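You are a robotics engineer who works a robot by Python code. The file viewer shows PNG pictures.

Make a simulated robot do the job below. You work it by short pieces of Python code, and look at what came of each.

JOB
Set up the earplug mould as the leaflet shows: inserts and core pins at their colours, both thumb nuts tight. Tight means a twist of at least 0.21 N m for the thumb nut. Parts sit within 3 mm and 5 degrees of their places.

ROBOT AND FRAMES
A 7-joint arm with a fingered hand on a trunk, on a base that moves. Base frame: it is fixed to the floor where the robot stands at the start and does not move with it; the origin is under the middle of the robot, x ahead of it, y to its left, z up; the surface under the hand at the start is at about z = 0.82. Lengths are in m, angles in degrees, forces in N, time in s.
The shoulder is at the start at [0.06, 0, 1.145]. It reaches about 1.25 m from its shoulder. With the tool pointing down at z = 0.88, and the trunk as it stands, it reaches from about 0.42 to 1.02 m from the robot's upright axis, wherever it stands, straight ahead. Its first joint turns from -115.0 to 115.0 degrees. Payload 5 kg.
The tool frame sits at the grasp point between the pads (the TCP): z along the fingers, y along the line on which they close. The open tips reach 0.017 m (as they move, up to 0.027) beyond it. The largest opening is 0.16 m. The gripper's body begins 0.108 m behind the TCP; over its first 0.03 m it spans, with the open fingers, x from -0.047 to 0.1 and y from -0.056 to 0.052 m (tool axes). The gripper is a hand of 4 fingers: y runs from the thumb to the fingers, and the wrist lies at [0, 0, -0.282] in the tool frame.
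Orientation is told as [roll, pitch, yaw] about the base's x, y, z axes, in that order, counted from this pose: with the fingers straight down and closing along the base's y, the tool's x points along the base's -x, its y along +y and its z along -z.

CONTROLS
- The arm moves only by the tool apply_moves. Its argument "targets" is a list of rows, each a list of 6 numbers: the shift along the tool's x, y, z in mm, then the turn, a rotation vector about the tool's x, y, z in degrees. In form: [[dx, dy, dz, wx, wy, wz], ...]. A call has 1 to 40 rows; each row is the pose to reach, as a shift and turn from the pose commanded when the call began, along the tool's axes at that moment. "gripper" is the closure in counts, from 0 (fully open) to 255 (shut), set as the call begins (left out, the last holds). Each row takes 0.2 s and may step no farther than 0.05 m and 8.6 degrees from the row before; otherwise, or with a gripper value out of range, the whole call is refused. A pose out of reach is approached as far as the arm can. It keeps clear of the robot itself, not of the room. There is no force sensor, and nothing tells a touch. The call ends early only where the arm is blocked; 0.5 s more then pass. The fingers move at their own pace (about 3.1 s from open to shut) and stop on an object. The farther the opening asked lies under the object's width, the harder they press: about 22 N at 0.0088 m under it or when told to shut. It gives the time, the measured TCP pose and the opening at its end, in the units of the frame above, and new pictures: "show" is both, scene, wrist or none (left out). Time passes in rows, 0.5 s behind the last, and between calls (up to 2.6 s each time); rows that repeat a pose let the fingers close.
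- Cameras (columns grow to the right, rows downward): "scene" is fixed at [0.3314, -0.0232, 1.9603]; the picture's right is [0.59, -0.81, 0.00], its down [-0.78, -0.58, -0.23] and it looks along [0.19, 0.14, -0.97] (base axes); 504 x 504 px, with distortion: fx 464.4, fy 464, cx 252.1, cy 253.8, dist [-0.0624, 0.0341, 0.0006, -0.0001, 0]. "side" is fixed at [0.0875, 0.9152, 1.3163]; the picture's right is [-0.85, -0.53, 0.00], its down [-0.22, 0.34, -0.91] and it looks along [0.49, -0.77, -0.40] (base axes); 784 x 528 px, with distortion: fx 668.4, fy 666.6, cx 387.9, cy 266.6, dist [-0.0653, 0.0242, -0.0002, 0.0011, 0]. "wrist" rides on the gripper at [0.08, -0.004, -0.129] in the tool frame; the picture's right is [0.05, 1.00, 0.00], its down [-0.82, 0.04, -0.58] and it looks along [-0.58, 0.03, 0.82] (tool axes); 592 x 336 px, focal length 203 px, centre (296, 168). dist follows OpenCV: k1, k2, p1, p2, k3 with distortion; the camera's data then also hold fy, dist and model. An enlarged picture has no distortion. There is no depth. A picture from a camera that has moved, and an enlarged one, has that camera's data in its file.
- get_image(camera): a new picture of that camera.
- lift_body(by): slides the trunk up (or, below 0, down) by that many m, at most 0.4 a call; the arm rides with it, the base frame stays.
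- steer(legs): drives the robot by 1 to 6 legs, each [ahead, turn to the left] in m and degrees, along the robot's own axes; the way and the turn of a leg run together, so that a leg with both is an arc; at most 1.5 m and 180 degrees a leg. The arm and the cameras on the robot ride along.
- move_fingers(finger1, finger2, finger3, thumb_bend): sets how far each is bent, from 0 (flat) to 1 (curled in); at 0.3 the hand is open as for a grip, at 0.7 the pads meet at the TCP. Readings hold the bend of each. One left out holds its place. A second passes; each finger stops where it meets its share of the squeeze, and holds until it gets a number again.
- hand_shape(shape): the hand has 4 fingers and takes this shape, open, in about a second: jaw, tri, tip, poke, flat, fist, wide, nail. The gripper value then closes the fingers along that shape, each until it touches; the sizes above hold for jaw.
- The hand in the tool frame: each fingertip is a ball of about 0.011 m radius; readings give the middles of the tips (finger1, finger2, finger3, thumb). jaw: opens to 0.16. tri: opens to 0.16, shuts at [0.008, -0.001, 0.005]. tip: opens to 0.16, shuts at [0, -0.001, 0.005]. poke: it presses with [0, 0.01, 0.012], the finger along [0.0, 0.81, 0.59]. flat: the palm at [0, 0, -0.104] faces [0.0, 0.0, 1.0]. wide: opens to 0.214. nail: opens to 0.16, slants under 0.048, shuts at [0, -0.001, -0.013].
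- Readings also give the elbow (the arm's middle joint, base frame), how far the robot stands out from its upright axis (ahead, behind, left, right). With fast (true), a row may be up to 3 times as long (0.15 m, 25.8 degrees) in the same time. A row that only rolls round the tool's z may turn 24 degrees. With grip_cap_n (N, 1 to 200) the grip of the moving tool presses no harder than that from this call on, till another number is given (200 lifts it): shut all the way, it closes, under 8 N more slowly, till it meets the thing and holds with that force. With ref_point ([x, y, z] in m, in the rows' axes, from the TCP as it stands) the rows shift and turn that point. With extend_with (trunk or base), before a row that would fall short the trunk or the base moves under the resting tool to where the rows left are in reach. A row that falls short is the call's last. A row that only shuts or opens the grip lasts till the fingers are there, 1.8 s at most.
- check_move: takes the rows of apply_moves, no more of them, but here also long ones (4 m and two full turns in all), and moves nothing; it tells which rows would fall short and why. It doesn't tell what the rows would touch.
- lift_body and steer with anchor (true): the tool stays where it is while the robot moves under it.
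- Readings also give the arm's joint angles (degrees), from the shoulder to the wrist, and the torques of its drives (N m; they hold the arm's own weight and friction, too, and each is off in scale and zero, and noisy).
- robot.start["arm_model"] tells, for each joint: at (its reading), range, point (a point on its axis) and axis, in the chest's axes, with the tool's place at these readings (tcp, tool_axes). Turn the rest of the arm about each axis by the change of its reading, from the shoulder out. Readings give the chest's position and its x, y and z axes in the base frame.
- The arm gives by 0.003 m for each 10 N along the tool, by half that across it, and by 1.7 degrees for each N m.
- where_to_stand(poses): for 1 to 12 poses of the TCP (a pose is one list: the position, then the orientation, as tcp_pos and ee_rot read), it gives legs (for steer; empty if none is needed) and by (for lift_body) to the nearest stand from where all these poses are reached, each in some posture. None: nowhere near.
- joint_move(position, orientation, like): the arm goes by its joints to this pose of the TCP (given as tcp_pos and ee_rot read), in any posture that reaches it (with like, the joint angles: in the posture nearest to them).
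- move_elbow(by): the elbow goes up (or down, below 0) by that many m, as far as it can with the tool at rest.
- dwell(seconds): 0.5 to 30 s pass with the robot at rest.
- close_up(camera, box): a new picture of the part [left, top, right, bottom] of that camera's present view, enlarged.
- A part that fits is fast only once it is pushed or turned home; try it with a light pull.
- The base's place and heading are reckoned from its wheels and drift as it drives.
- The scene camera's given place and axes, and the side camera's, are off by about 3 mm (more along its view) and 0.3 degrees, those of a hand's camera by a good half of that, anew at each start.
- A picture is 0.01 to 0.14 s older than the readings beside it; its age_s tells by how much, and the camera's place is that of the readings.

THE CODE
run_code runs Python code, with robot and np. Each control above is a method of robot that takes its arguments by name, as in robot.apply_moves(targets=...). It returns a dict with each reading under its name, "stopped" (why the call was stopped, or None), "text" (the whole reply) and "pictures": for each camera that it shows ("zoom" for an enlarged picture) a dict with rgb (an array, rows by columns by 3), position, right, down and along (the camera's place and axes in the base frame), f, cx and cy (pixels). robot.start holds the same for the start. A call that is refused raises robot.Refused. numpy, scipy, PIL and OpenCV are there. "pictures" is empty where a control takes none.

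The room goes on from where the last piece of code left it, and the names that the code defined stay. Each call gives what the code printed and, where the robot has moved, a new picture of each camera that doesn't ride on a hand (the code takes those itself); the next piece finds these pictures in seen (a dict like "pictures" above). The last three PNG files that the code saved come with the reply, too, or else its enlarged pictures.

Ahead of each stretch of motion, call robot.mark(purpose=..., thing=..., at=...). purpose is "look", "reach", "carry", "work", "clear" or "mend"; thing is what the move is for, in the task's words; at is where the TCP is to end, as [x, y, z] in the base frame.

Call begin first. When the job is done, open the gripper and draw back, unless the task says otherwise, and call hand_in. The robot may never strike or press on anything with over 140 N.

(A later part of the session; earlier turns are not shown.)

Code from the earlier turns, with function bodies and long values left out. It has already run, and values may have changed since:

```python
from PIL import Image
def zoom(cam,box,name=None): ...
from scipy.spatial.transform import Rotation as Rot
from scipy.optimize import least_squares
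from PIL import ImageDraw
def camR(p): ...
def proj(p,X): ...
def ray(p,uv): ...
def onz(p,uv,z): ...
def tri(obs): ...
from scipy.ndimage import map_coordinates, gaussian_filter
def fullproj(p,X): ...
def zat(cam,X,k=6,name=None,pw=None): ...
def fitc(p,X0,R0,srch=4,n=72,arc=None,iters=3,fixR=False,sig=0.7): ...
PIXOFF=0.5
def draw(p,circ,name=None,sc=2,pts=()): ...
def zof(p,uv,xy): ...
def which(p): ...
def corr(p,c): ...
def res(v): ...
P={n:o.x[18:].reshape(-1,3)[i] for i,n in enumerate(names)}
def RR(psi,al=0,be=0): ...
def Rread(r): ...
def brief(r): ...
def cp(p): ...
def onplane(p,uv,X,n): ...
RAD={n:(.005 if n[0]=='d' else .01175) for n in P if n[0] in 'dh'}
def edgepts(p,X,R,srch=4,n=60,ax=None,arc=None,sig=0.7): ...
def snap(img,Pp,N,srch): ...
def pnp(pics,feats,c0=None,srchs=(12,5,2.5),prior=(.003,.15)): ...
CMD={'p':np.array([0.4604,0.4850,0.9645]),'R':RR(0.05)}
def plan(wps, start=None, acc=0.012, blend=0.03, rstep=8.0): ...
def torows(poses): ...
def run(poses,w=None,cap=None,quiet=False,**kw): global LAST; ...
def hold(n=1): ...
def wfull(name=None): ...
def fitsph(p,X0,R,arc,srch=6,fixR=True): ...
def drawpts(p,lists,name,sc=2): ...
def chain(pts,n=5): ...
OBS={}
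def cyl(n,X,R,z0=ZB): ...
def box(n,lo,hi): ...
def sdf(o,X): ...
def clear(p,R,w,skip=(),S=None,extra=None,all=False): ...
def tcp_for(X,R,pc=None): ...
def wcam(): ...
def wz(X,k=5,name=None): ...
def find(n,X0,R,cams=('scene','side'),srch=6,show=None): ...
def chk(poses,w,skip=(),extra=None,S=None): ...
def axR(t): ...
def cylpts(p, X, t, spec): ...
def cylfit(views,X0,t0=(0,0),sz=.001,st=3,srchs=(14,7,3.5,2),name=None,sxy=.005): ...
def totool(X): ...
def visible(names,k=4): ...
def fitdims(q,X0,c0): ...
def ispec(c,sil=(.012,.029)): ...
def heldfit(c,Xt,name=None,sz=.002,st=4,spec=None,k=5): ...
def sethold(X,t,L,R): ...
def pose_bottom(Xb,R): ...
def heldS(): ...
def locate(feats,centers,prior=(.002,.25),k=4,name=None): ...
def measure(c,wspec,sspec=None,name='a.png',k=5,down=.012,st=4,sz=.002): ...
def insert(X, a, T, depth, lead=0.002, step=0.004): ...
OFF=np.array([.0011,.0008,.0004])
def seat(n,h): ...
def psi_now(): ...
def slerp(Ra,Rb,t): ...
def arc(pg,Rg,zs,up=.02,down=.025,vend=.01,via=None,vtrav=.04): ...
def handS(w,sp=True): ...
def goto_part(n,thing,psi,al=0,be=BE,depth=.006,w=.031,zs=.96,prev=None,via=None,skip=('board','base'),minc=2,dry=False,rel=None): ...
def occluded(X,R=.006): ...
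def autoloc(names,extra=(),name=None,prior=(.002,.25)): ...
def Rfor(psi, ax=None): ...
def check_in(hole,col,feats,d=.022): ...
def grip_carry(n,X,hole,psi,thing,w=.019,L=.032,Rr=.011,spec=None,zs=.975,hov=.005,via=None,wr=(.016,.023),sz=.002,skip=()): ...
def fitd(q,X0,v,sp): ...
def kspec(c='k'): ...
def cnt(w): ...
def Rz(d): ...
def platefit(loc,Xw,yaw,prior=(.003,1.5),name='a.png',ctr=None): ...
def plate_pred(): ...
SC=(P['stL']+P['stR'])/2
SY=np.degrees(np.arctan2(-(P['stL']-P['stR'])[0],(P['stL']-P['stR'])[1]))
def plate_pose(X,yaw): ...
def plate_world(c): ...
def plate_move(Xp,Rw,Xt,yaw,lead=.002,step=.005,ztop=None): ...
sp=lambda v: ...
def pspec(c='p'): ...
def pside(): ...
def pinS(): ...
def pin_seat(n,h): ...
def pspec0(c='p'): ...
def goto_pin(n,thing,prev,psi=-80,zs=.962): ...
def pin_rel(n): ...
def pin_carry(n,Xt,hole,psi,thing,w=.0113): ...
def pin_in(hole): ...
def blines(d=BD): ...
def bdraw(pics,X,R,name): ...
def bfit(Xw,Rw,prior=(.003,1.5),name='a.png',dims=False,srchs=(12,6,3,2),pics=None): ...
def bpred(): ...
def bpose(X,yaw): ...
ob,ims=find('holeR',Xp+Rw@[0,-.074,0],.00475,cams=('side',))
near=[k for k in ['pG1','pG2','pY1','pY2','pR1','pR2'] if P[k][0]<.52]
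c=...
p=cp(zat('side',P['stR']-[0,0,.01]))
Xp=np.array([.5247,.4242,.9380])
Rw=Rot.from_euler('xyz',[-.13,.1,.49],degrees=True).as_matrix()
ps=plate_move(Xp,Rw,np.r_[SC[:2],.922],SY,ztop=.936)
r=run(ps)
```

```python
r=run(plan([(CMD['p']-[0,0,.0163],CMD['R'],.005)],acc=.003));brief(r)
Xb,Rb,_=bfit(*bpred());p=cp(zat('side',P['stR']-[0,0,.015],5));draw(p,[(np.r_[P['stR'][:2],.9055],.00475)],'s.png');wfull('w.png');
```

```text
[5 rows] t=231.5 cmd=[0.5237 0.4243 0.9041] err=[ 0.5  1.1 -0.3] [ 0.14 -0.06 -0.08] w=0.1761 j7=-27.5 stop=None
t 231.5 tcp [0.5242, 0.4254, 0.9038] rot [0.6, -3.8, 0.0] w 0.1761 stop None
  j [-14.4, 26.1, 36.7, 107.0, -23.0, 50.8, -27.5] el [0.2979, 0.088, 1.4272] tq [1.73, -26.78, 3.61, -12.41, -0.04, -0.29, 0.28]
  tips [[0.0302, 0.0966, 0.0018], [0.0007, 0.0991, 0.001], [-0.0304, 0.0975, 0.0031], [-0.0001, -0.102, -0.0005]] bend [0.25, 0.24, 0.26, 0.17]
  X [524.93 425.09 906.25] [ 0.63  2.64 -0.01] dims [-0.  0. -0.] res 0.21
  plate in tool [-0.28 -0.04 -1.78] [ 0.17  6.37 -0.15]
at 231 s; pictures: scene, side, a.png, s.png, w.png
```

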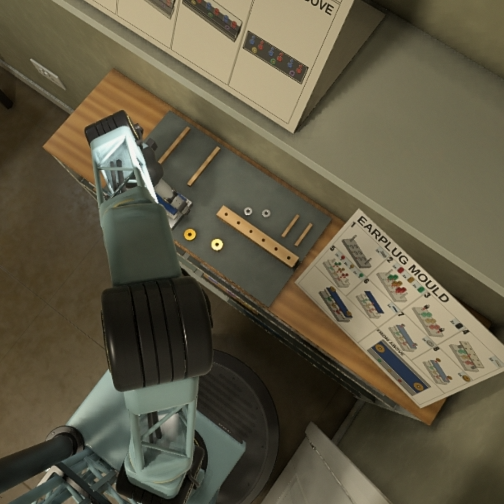

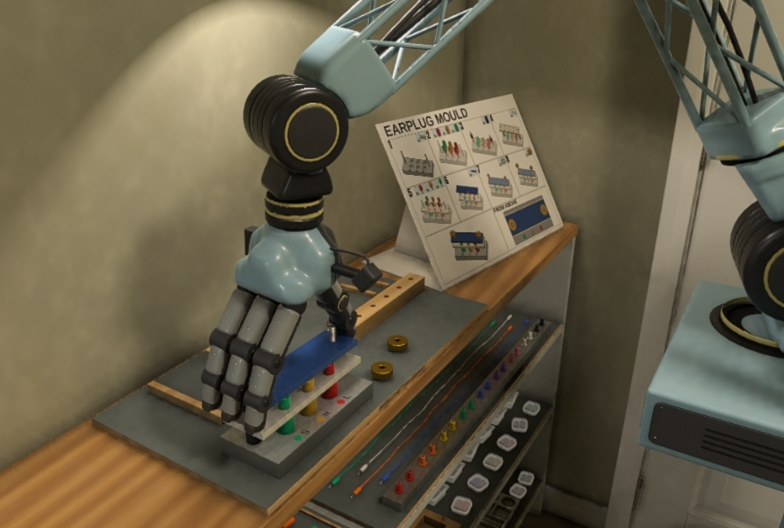

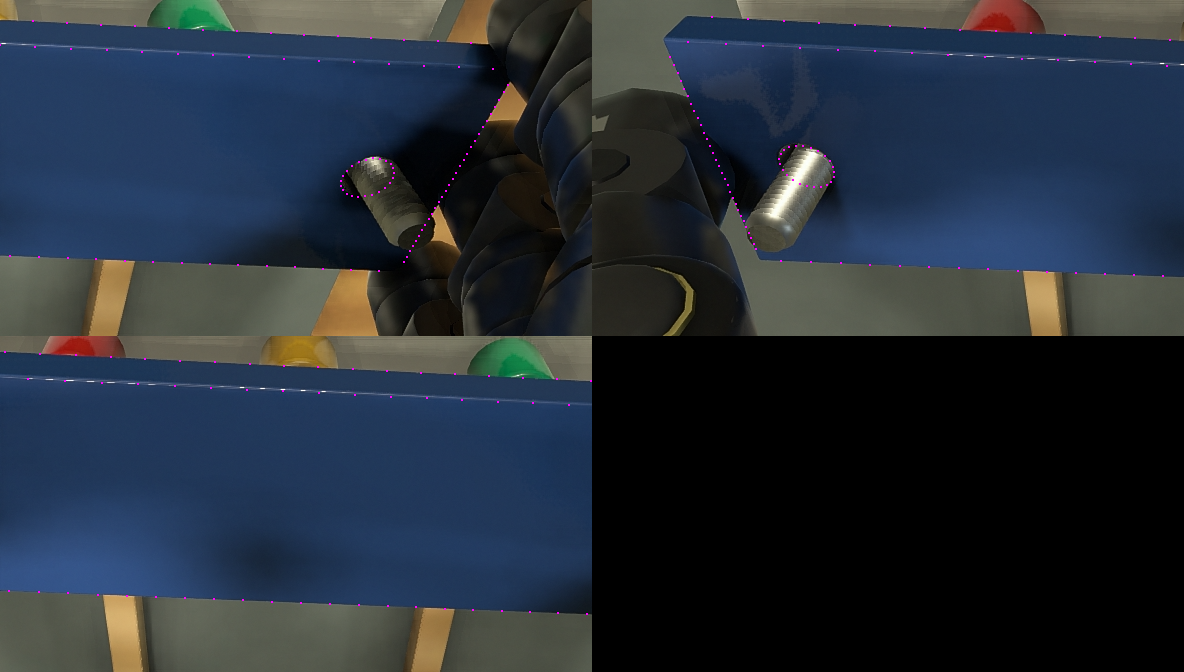

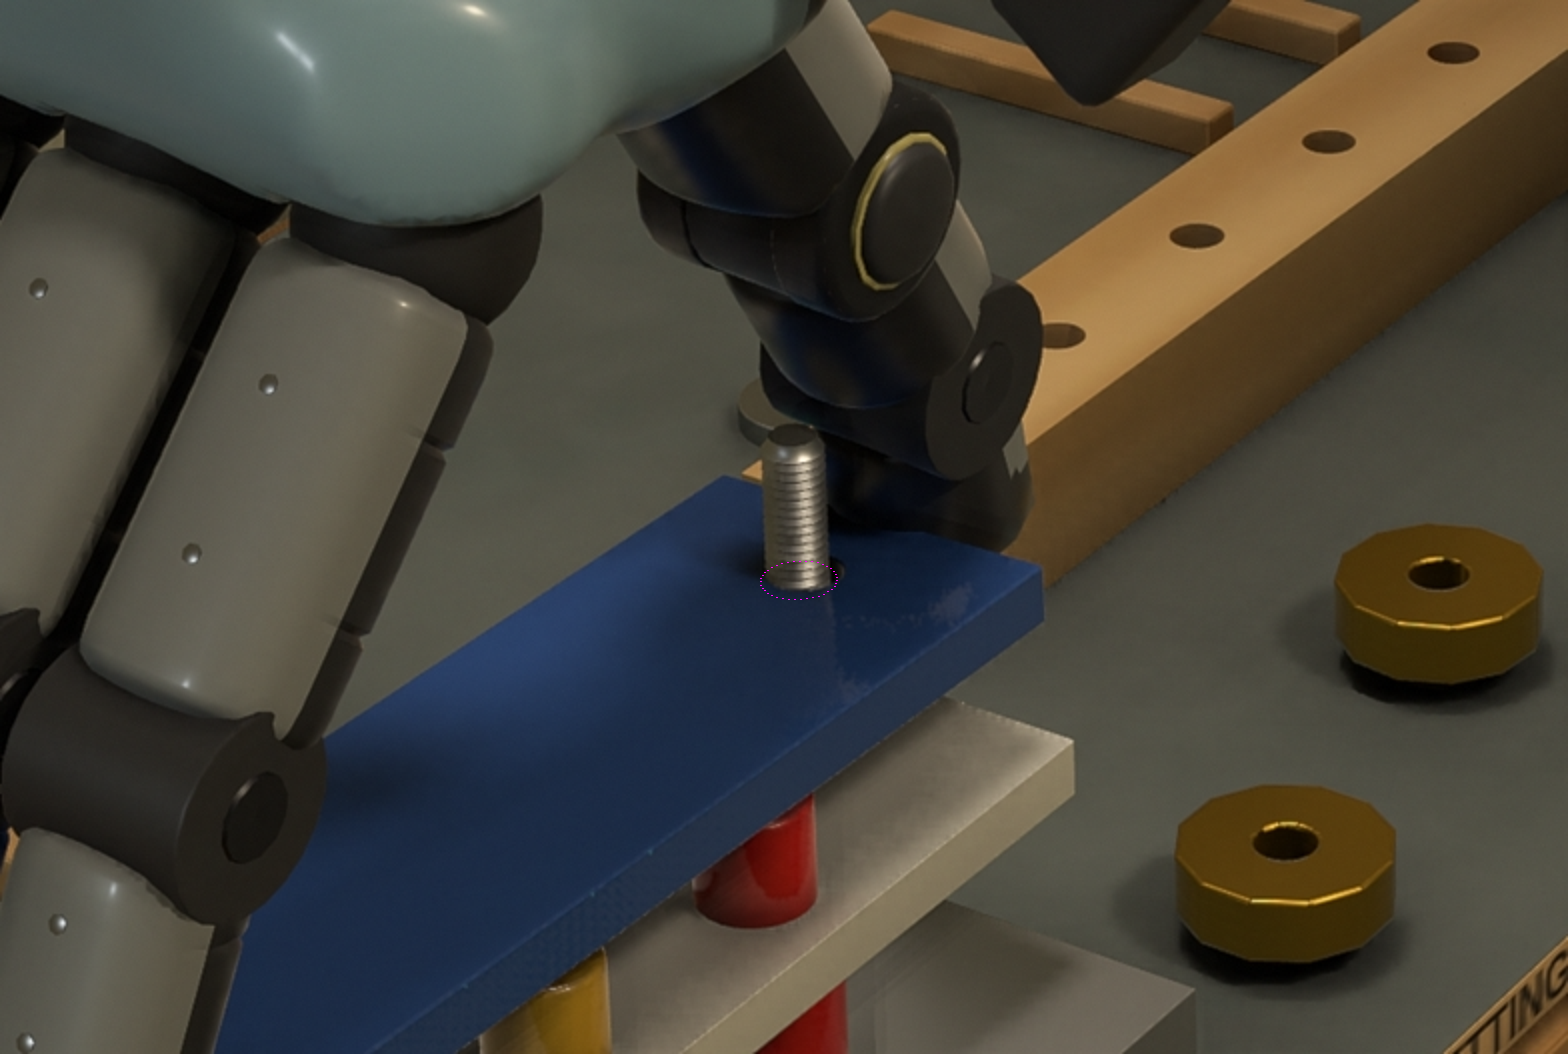

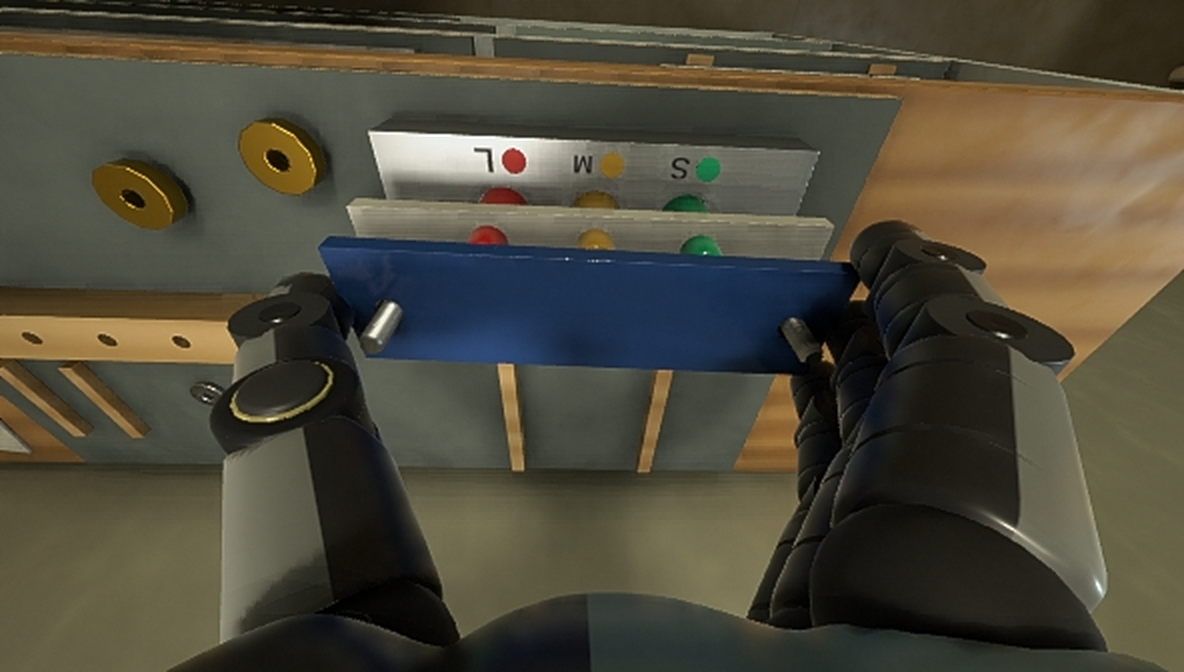

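```python
robot.mark(purpose='clear',thing='blue plate',at=list(CMD['p']+[0,0,.05]))
run(hold(1),w=.198)
p0=CMD['p'].copy();R_=CMD['R'].copy();Rg=RR(0)
pg=np.array([.635,.215,.965])
ps=plan([(p0+[0,0,.058],R_,.018,.02),(pg,Rg,.04)],acc=.009)
print(np.array([p for p,_ in ps]).round(4))
robot.mark(purpose='reach',thing='washer',at=[.6524,.1694,.835])
r=run(ps)
LAST=robot.hand_shape(shape='nail');brief(LAST)
wfull('w.png');zat('side',SC-[0,0,.03],4,'s.png');
```

```text
[1 rows] t=232.8 cmd=[0.5237 0.4243 0.9041] err=[ 0.5  1.2 -0.2] [-0.16 -0.06 -0.1 ] w=0.1966 j7=-27.3 stop=None
[[0.5237 0.4243 0.908 ]
 [0.5237 0.4243 0.9196]
 [0.5237 0.4243 0.9363]
 [0.5245 0.4227 0.9528]
 [0.5307 0.4111 0.962 ]
 [0.5409 0.3918 0.9625]
 [0.5549 0.3657 0.9629]
 [0.5719 0.3336 0.9633]
 [0.5894 0.3008 0.9638]
 [0.6057 0.27   0.9642]
 [0.6185 0.2459 0.9646]
 [0.6277 0.2288 0.9648]
 [0.6332 0.2185 0.965 ]
 [0.635  0.215  0.965 ]]
[14 rows] t=235.9 cmd=[0.635 0.215 0.965] err=[ 0.7 -1.4  0.2] [ 0.  -0.3 -0. ] w=0.1966 j7=-56.2 stop=None
t 236.8 tcp [0.6355, 0.2141, 0.9653] rot [-0.1, -0.3, 0.0] w 0.16 stop None
  j [8.6, 21.9, 36.6, 103.7, -15.3, 59.1, -56.1] el [0.2792, -0.009, 1.4446] tq [1.75, -24.37, 2.13, -12.67, 0.12, 0.16, 0.37]
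  tips [[0.0296, 0.1238, -0.0146], [-0.0001, 0.0906, 0.0061], [-0.0305, 0.1237, -0.0149], [0.0006, -0.0936, 0.0037]] bend [0.02, 0.29, 0.03, 0.25]
at 237 s; pictures: scene, side, w.png, s.png
```

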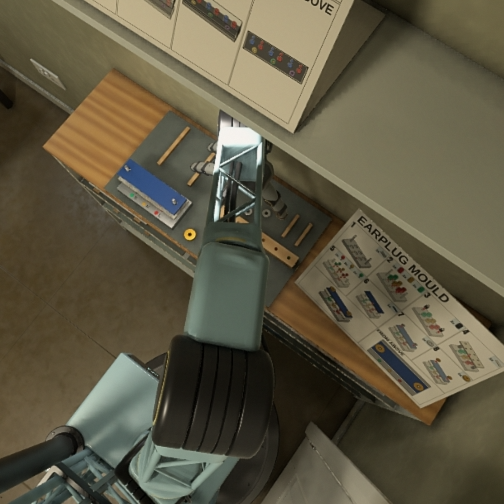

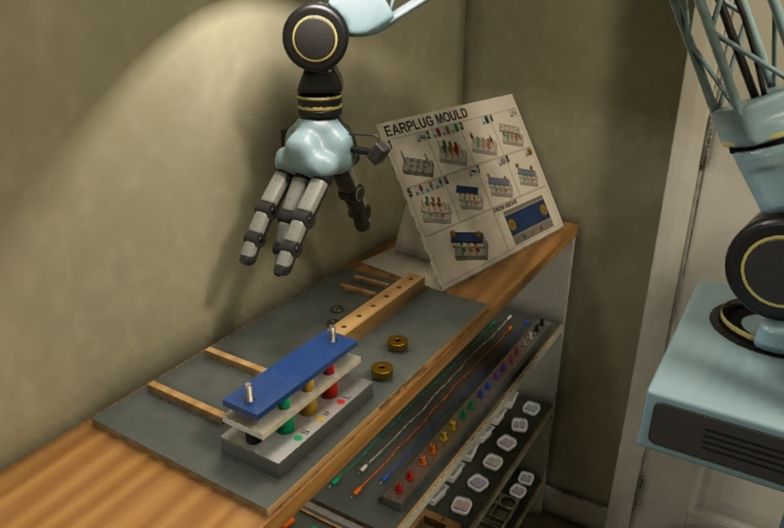

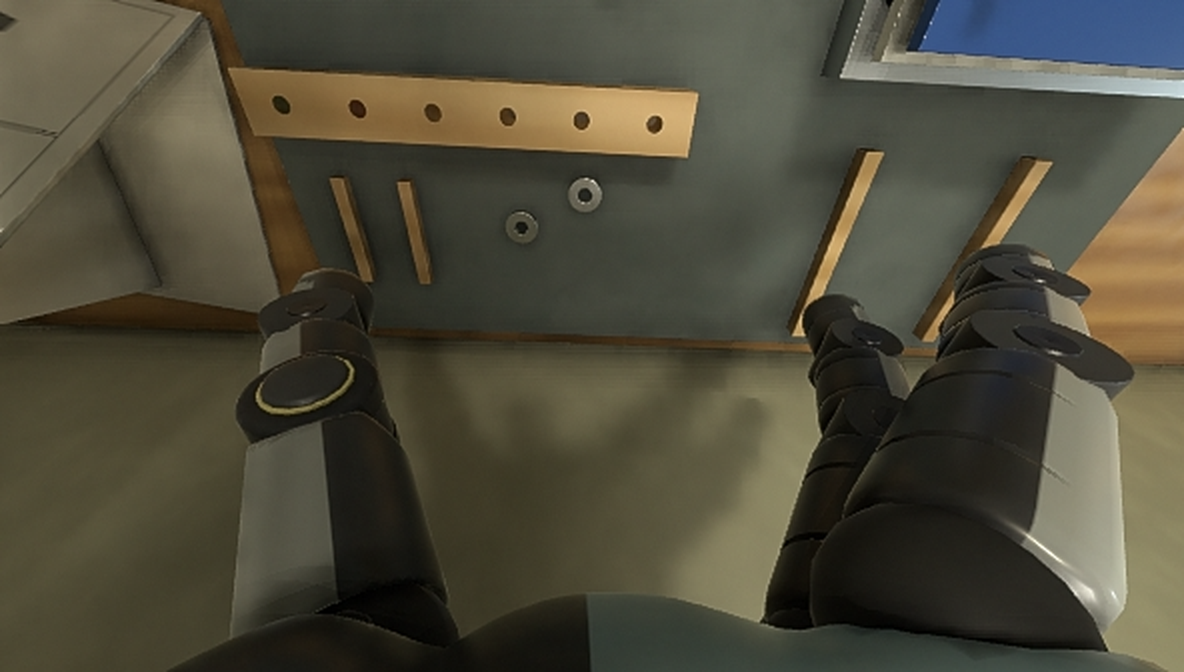

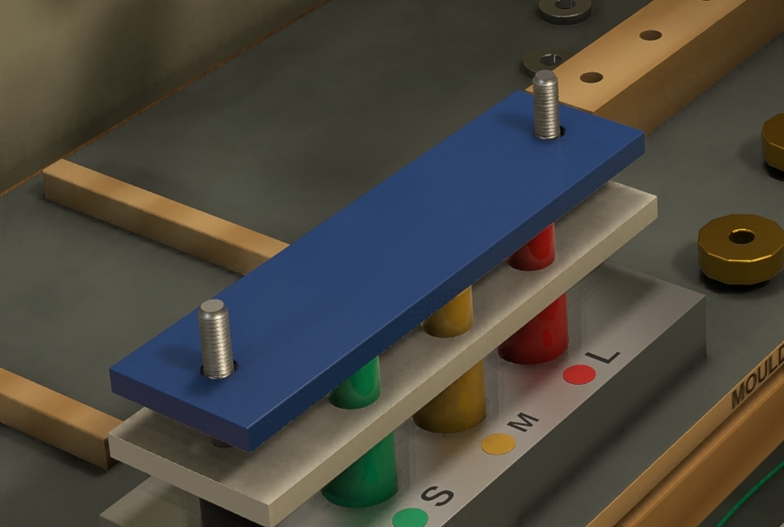

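```python
def platecheck(name='a.png'):
    ps_=[cp(zat('side',SC+[0,y,-.02],6)) for y in(.05,-.05)]+[cp(zat('scene',SC+[0,0,-.02],5))]
    for p in ps_:p['_g']=gaussian_filter(p['rgb'].astype(float),(.7,.7,0))
    hx,hy,t=.025,.09,.008
    Ls=[((hx,-hy+.02,0),(hx,hy-.004,0)),((-hx,-hy+.004,0),(-hx,hy-.004,0)),((-hx,-hy+.004,-t),(-hx,hy-.004,-t)),((-hx+.003,hy,0),(hx-.003,hy,0)),((-hx+.003,hy,-t),(hx-.003,hy,-t)),((-hx+.003,-hy,0),(hx-.003,-hy,0))]
    v=np.r_[SC[:2],.9055,0,0,np.radians(SY)];v0=v.copy()
    mod=lambda v:[v[:3]+np.linspace(a,b,40)@Rot.from_euler('xyz',v[3:]).as_matrix().T for a,b in Ls]
    for sr in(8,4,2):
        D=[]
        for j,p in enumerate(ps_):
            for i,l in enumerate(mod(v)):
                if j==2 and i in(2,4):continue
                Pp=proj(p,l);T=np.gradient(Pp,axis=0);T/=np.linalg.norm(T,axis=1)[:,None];N=np.c_[T[:,1],-T[:,0]]
                E,w=snap(p['_g'],Pp,N,sr);k=w>.3
                if k.sum()>5:D.append((p,i,k,E[k],N[k],w[k]))
        o=least_squares(lambda v:np.concatenate([w*np.sum((proj(p,mod(v)[i][k])-E)*N,1) for p,i,k,E,N,w in D]),v,loss='cauchy',f_scale=max(.4,sr/8),x_scale=1e-3);v=o.x
    print('blue',(v[:3]*1e3).round(2),np.degrees(v[3:]).round(2),'res',np.median(abs(o.fun)).round(2))
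    if name:drawpts(ps_[0],[proj(ps_[0],l) for l in mod(v)],name,sc=1)
    return v
v=platecheck()
p=zoom('side',[440,150,570,280]);Image.fromarray(p['rgb']).resize((p['rgb'].shape[1]*2,p['rgb'].shape[0]*2),Image.BICUBIC).save('l.png')
p=zoom('scene',[345,310,465,410]);Image.fromarray(p['rgb']).resize((p['rgb'].shape[1]*2,p['rgb'].shape[0]*2),Image.BICUBIC).save('l2.png')
```

```text
blue [524.92 424.09 905.5 ] [ 0.02  0.18 -0.22] res 0.18
at 237 s; pictures: a.png, l.png, l2.png
```

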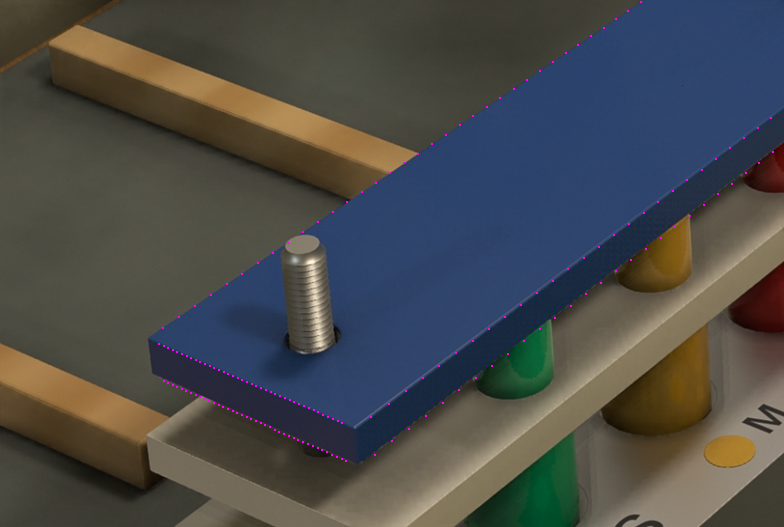

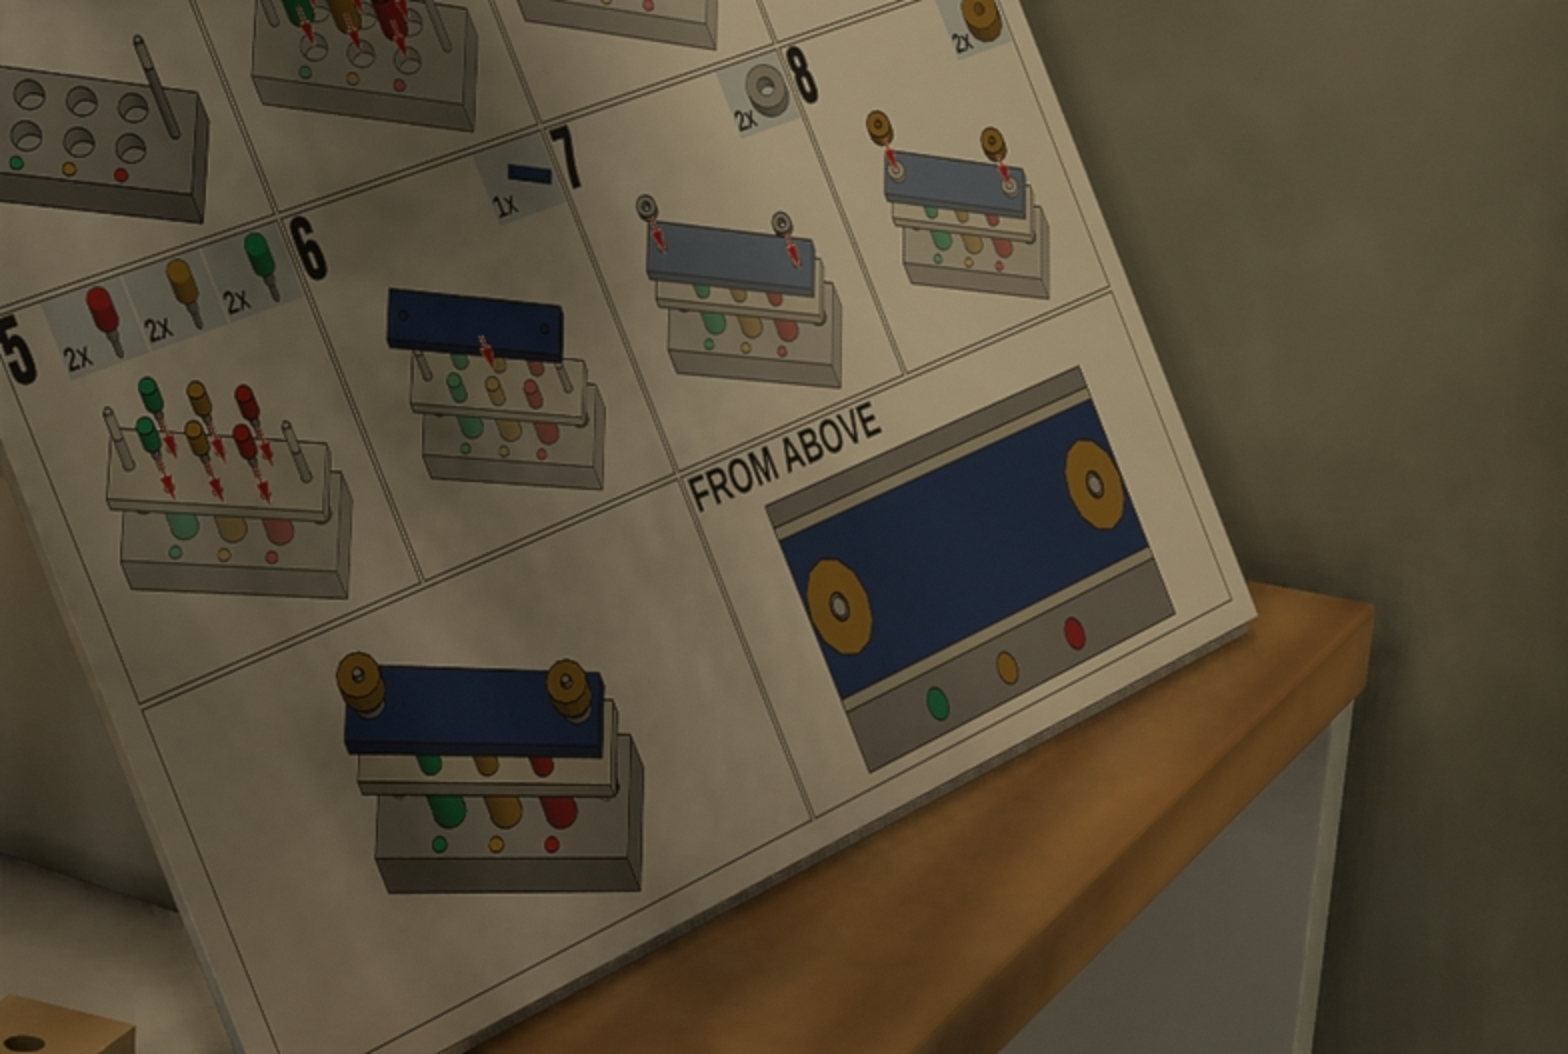

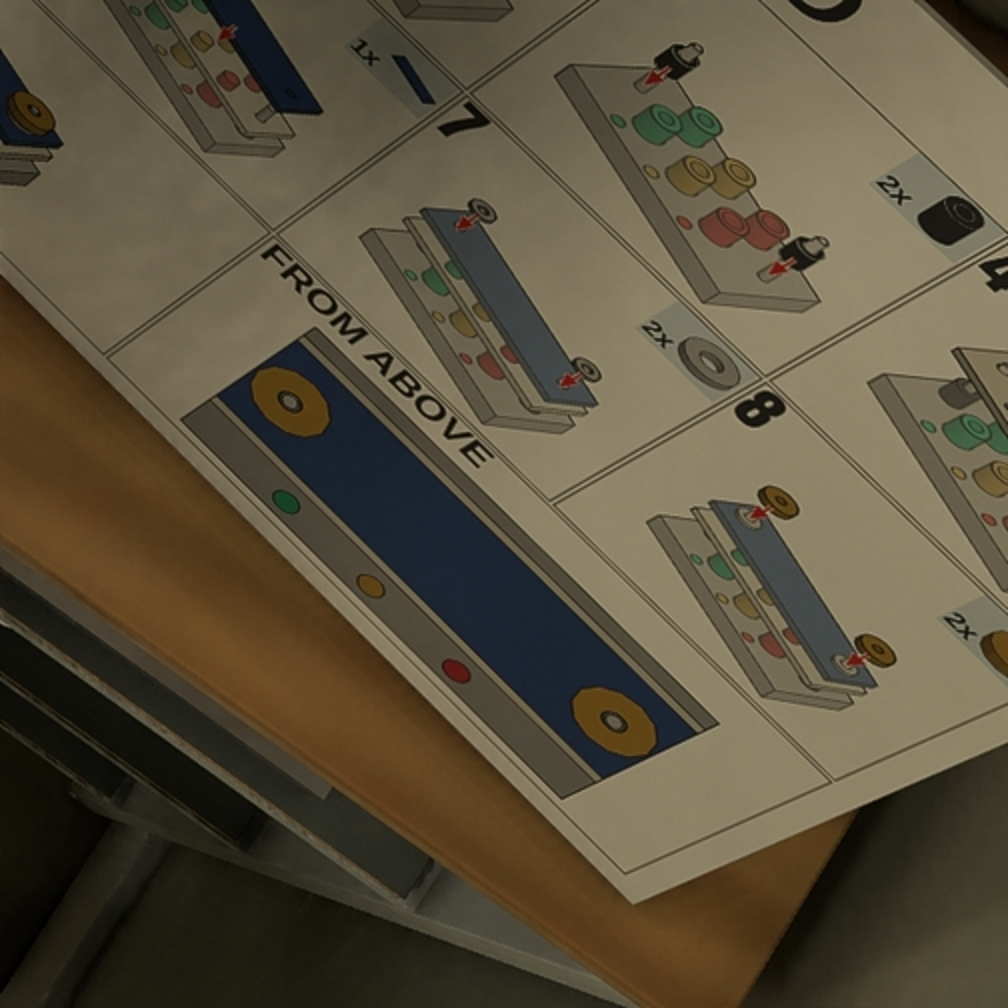

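```python
OBS.pop('blue',None);print(OBS)
pg=np.r_[P['w2'][:2]-OFF[:2]+[0,.001],.868]
ps=plan([(np.r_[pg[:2],.905],RR(0),.012,.03),(pg,RR(0),.008)],acc=.004)
r=run(ps,w=.031,cap=5);brief(r)
wz(CMD['p']+OFF,3,'w.png');zat('side',CMD['p'],6,'s.png');
```

```text
{'stL': ('c', array([0.5243, 0.4989, 0.9261]), 0.004, 0.8315), 'stR': ('c', array([0.525 , 0.3509, 0.9261]), 0.004, 0.8315), 'w1': ('c', array([0.6302, 0.2106, 0.8356]), 0.0105, 0.8315), 'w2': ('c', array([0.6535, 0.1702, 0.8356]), 0.0105, 0.8315), 'n1': ('c', array([0.4925, 0.2902, 0.8456]), 0.015, 0.8315), 'n2': ('c', array([0.512 , 0.2196, 0.8455]), 0.015, 0.8315), 'base': ('b', array([0.4745, 0.335 , 0.8315]), array([0.559 , 0.515 , 0.8535])), 'white': ('b', array([0.4951, 0.3344, 0.8755]), array([0.5531, 0.5144, 0.8835])), 'rack': ('b', array([0.57  , 0.036 , 0.8315]), array([0.6025, 0.2645, 0.8565])), 'board': ('b', array([ 0.3, -0.5,  0.5]), array([0.76  , 0.8   , 0.8315])), 'wall': ('b', array([ 0.755, -1.   ,  0.   ]), array([1., 2., 3.])), 'dow1': ('b', array([0.585 , 0.375 , 0.8315]), array([0.725 , 0.385 , 0.8437])), 'dow2': ('b', array([0.585 , 0.468 , 0.8315]), array([0.725 , 0.478 , 0.8437])), 'dow3': ('b', array([0.62  , 0.092 , 0.8315]), array([0.69 , 0.102, 0.838])), 'dow4': ('b', array([0.62  , 0.052 , 0.8315]), array([0.69 , 0.062, 0.838])), 'leaflet': ('l',), 'gA': ('c', array([0.5409, 0.465 , 0.8758]), 0.011, 0.8315), 'rA': ('c', array([0.5414, 0.3851, 0.8757]), 0.011, 0.8315), 'yA': ('c', array([0.5412, 0.425 , 0.8757]), 0.011, 0.8315), 'rB': ('c', array([0.5084, 0.3848, 0.8757]), 0.011, 0.8315), 'gB': ('c', array([0.508 , 0.4648, 0.8757]), 0.011, 0.8315), 'yB': ('c', array([0.5082, 0.4248, 0.8757]), 0.011, 0.8315), 'kA': ('c', array([0.5243, 0.4989, 0.8755]), 0.009, 0.8315), 'kB': ('c', array([0.525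 , 0.3509, 0.8755]), 0.009, 0.8315), 'xmG0': ('c', array([0.5074, 0.4643, 0.8975]), 0.0075, 0.8835), 'xmG1': ('c', array([0.5404, 0.4645, 0.8975]), 0.0075, 0.8835), 'xmR1': ('c', array([0.5408, 0.3845, 0.8975]), 0.0075, 0.8835), 'xmR0': ('c', array([0.5078, 0.3843, 0.8975]), 0.0075, 0.8835), 'xmY1': ('c', array([0.5406, 0.4245, 0.8975]), 0.0075, 0.8835), 'xmY0': ('c', array([0.5076, 0.4243, 0.8975]), 0.0075, 0.8835)}
[14 rows] t=240.1 cmd=[0.6524 0.1704 0.868 ] err=[ 1.3 -0.7  0.2] [0. 0. 0.] w=0.0318 j7=-57.0 stop=None
t 240.1 tcp [0.6537, 0.1697, 0.8682] rot [0.0, 0.0, 0.0] w 0.0318 stop None
  j [9.7, 28.2, 32.7, 108.0, -19.7, 49.5, -57.0] el [0.3301, -0.0211, 1.4182] tq [1.59, -27.32, 2.22, -10.51, 0.2, 0.07, 0.41]
  tips [[0.0299, 0.1236, -0.014], [-0.0002, 0.0255, -0.0119], [-0.0298, 0.1229, -0.0132], [0.0002, -0.0296, -0.0144]] bend [0.01, 0.67, 0.02, 0.52]
at 240 s; pictures: scene, side, w.png, s.png
```

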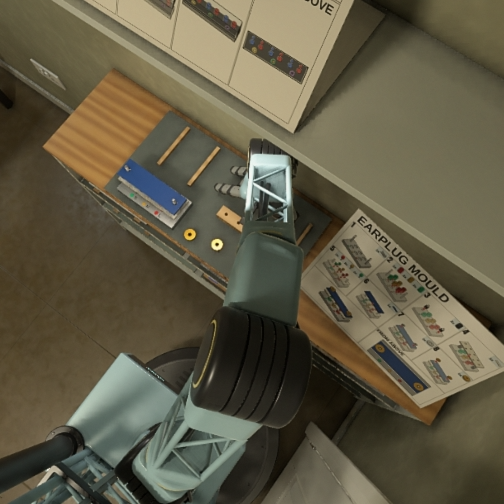

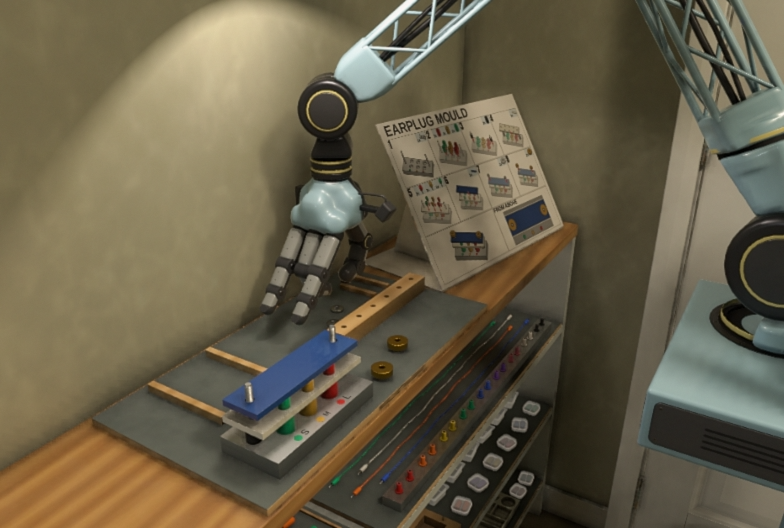

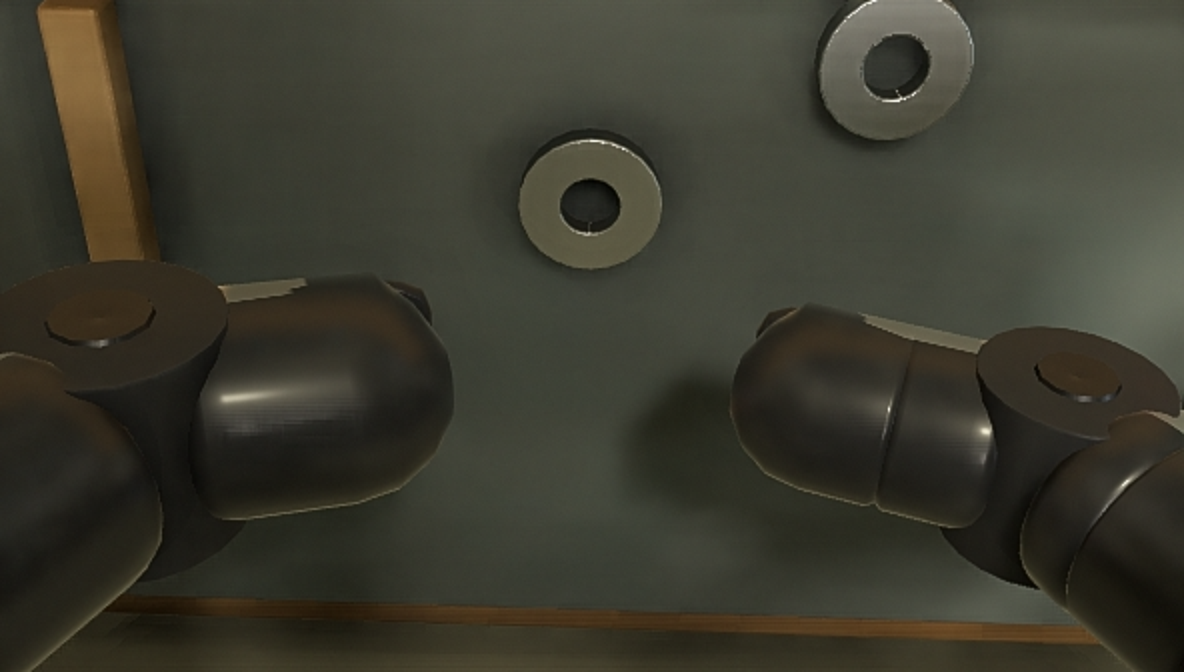

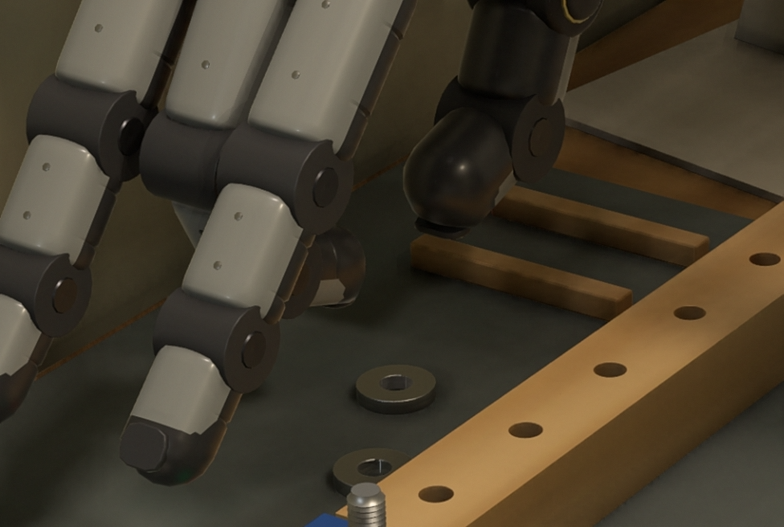

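```python
def tw(x): return CMD['p']+OFF+CMD['R']@np.array(x)
c=locate(['w1','w2'],[P['w2'],P['w1']],prior=(.002,.1))
def grid(p,name,pts,sc=2):
    im=Image.fromarray(p['rgb']);im=Image.fromarray((255*(np.array(im)/255.)**.6).astype('uint8')).resize((im.width*sc,im.height*sc),Image.BICUBIC);d=ImageDraw.Draw(im)
    for X in pts:
        q=(proj(p,X)+.5-PIXOFF)*sc;d.ellipse([q[0]-1.5,q[1]-1.5,q[0]+1.5,q[1]+1.5],fill=(255,0,255))
    im.save(name)
pw=wz(tw([0,0,-.005]),6);grid(pw,'w.png',[tw([0,y,0]) for y in np.arange(-.03,.031,.005)]+[tw(t) for t in LAST['fingertips']])
ps_=cp(zat('side',tw([0,0,-.005]),8));grid(ps_,'s.png',[tw([0,y,0]) for y in np.arange(-.03,.031,.005)]+[tw(t) for t in LAST['fingertips']])
```

```text
pnp [ 2.57 -1.94  1.38] [0.   0.65 0.67] res 0.18 n 4
at 240 s; pictures: w.png, s.png
```

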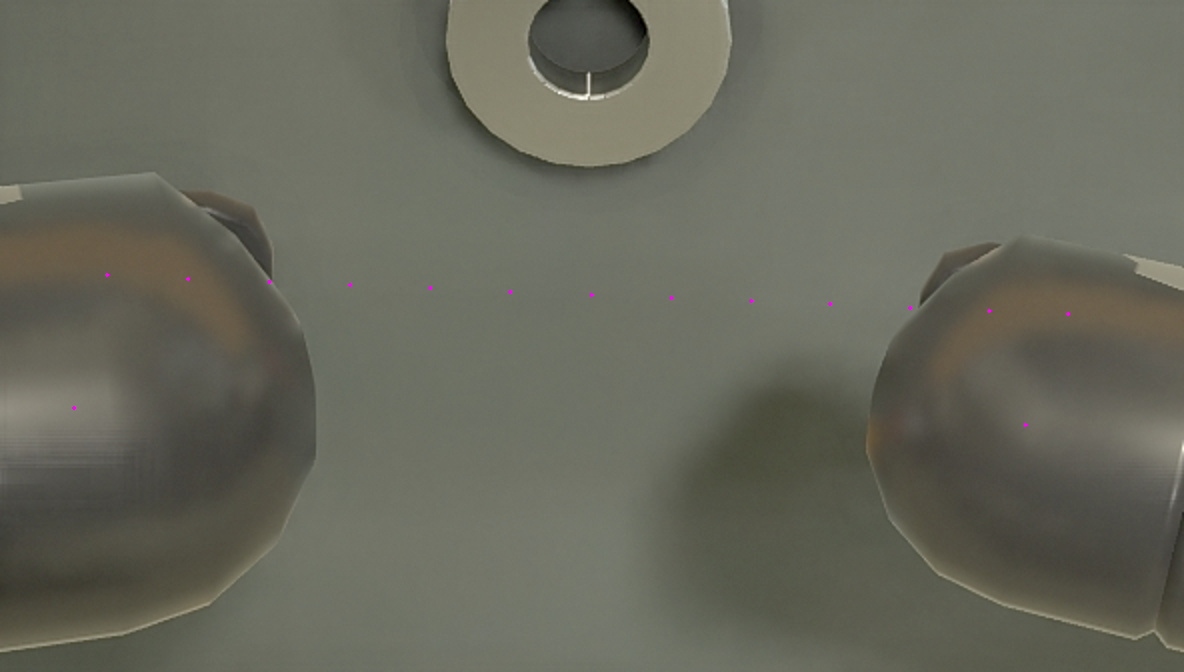

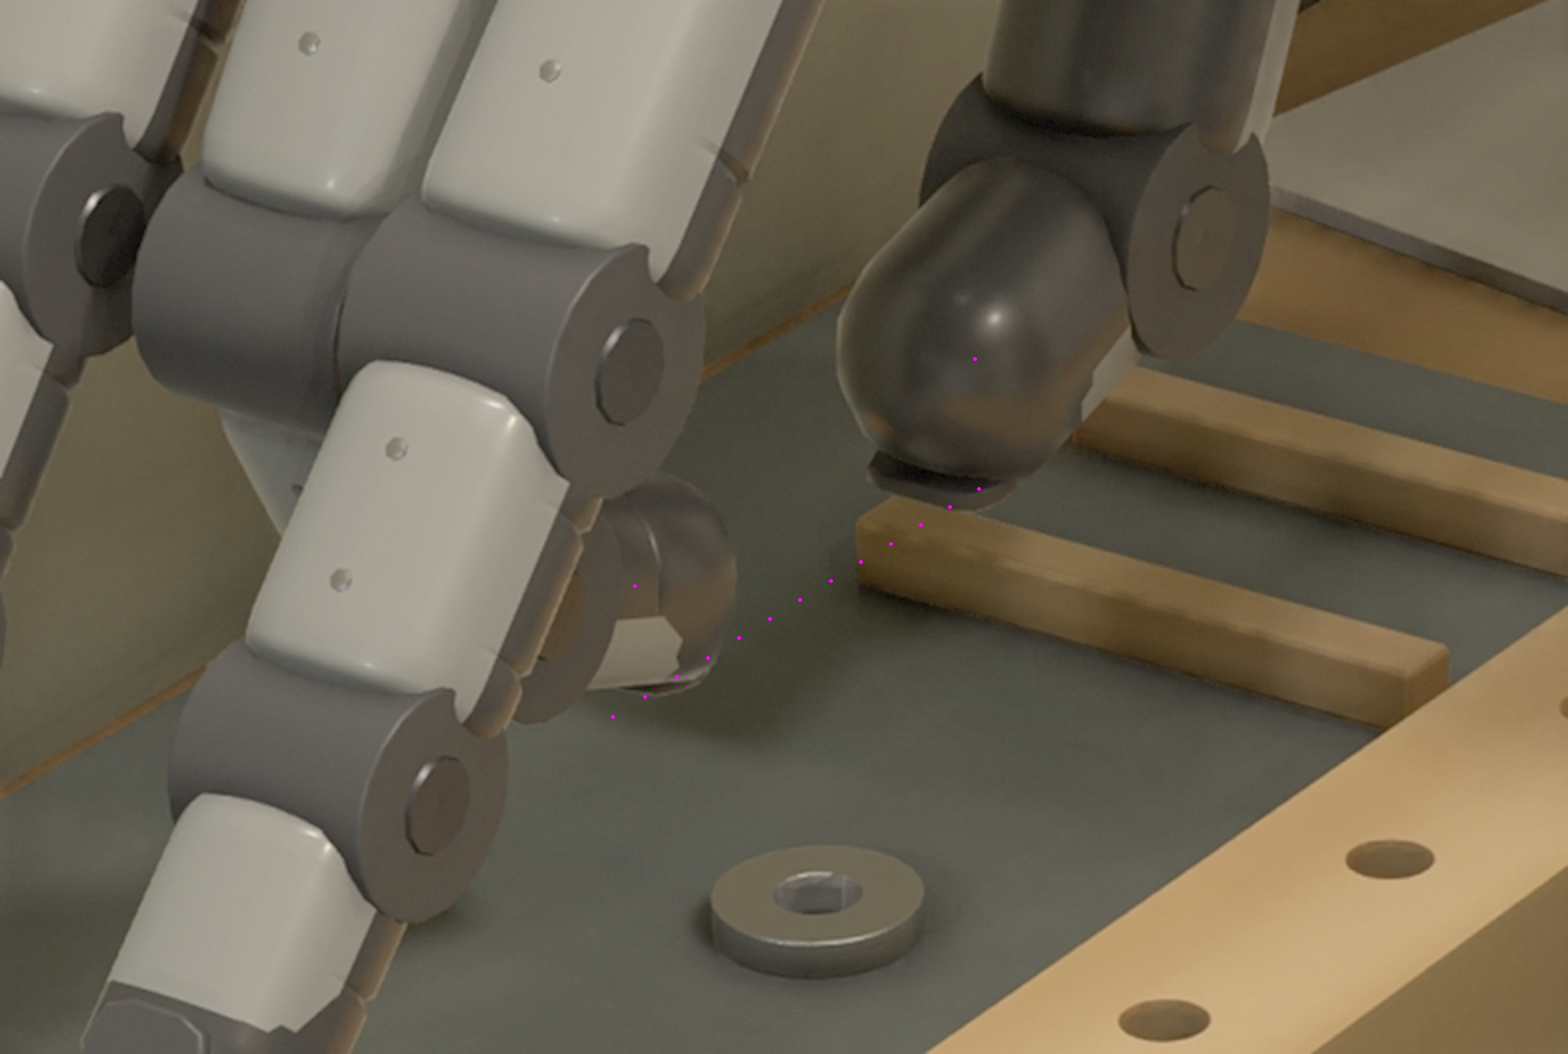

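```python
for a,b in [((255,210),(975,500)),((272,250),(940,497)),((272,275),(925,492)),((235,197),(995,497)),((945,255),(700,685)),((922,295),(680,680))]:
    X,e=tri([(pw,np.array(a)/2),(ps_,np.array(b)/2)]);print(a,b,(totool(X)*1e3).round(1),(np.array(e)*1e3).round(2))
def wfind(n,X0,R,cams=('side','wrist','scene')):
    ob,ims=find(n,X0,R,cams=cams);X,e=tri(ob[:2]);print('  tri',(X*1e3).round(2),(np.array(e)*1e3).round(2));return X,ims
X,ims=wfind('w2',P['w2'],.0105,cams=('side','wrist'))
X,ims=wfind('w2bore',P['w2'],.0045,cams=('side','wrist'))
c=locate(['w1','w2'],[P['w2'],P['w1']],prior=(.003,.01))
```

```text
(255, 210) (975, 500) [  7.2 -20.   -4.3] [0.47 0.47]
(272, 250) (940, 497) [  4.  -19.1  -4. ] [0.77 0.77]
(272, 275) (925, 492) [  2.2 -19.1  -4.1] [0.82 0.82]
(235, 197) (995, 497) [  8.5 -21.2  -4.6] [0.21 0.21]
(945, 255) (700, 685) [ 4.2 21.6 -0.8] [0.2 0.2]
(922, 295) (680, 680) [ 1.  20.6 -0.2] [0.08 0.08]
  w2 side [653.6861 169.8525 835.5981] 10.54 0.23
  w2 wrist [652.5536 171.1509 835.5981] 10.42 0.11
  tri [652.39 171.21 836.43] [0.24 0.24]
  w2bore side [653.6053 169.9196 835.5981] 4.24 0.24
  w2bore wrist [652.5532 171.1505 835.5981] 4.41 0.1
  tri [652.39 171.21 836.39] [0.22 0.22]
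  pnp [ 0.73 -1.71  0.48] [0.   0.   0.52] res 0.2 n 4
at 240 s; pictures: 717_zoom.png, 718_zoom.png, 719_zoom.png
```

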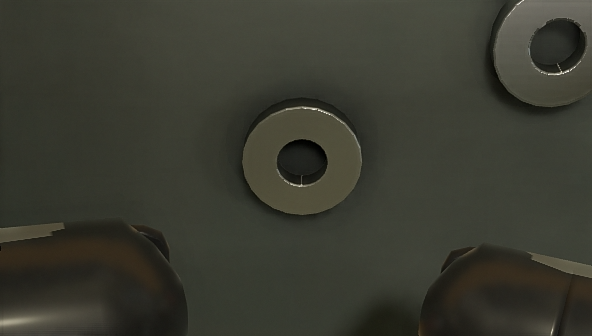

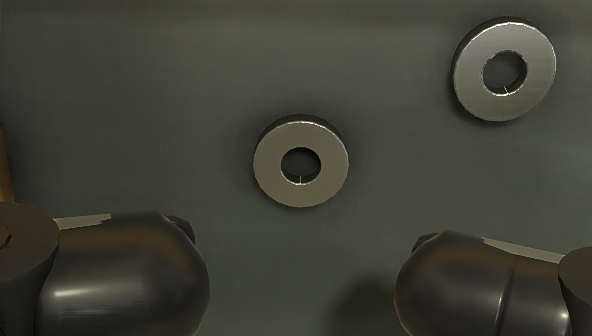

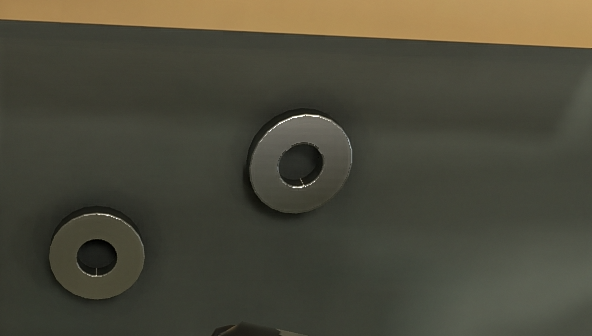

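```python
Rg=RR(0,0,-1.5);pg=np.array([.65145,.17065,.8305])
robot.mark(purpose='reach',thing='washer',at=list(pg))
r=run(plan([(pg+[0,0,.008],Rg,.01,.004),(pg,Rg,.004)],acc=.004),w=.024);brief(r)
pw=wz(tw([0,0,-.005]),5);grid(pw,'w.png',[tw([0,y,0]) for y in np.arange(-.03,.031,.005)]+[tw(t) for t in LAST['fingertips']])
ps_=cp(zat('side',tw([0,0,-.005]),6));grid(ps_,'s.png',[],sc=1)
```

```text
[8 rows] t=242.2 cmd=[0.6514 0.1706 0.8305] err=[ 0.   1.  -0.3] [ 0.  -0.  -0.1] w=0.0239 j7=-55.8 stop=None
t 242.2 tcp [0.6515, 0.1716, 0.8302] rot [1.5, 0.0, -0.1] w 0.0239 stop None
  j [10.7, 31.1, 33.3, 109.6, -21.6, 45.2, -55.8] el [0.3458, -0.0322, 1.4041] tq [1.32, -27.3, 1.7, -10.58, 0.13, -0.14, 0.46]
  tips [[0.0299, 0.1236, -0.014], [-0.0001, 0.0224, -0.0118], [-0.0294, 0.1255, -0.0153], [0.0002, -0.0252, -0.0142]] bend [0.02, 0.7, 0.02, 0.54]
at 242 s; pictures: scene, side, w.png, s.png
```

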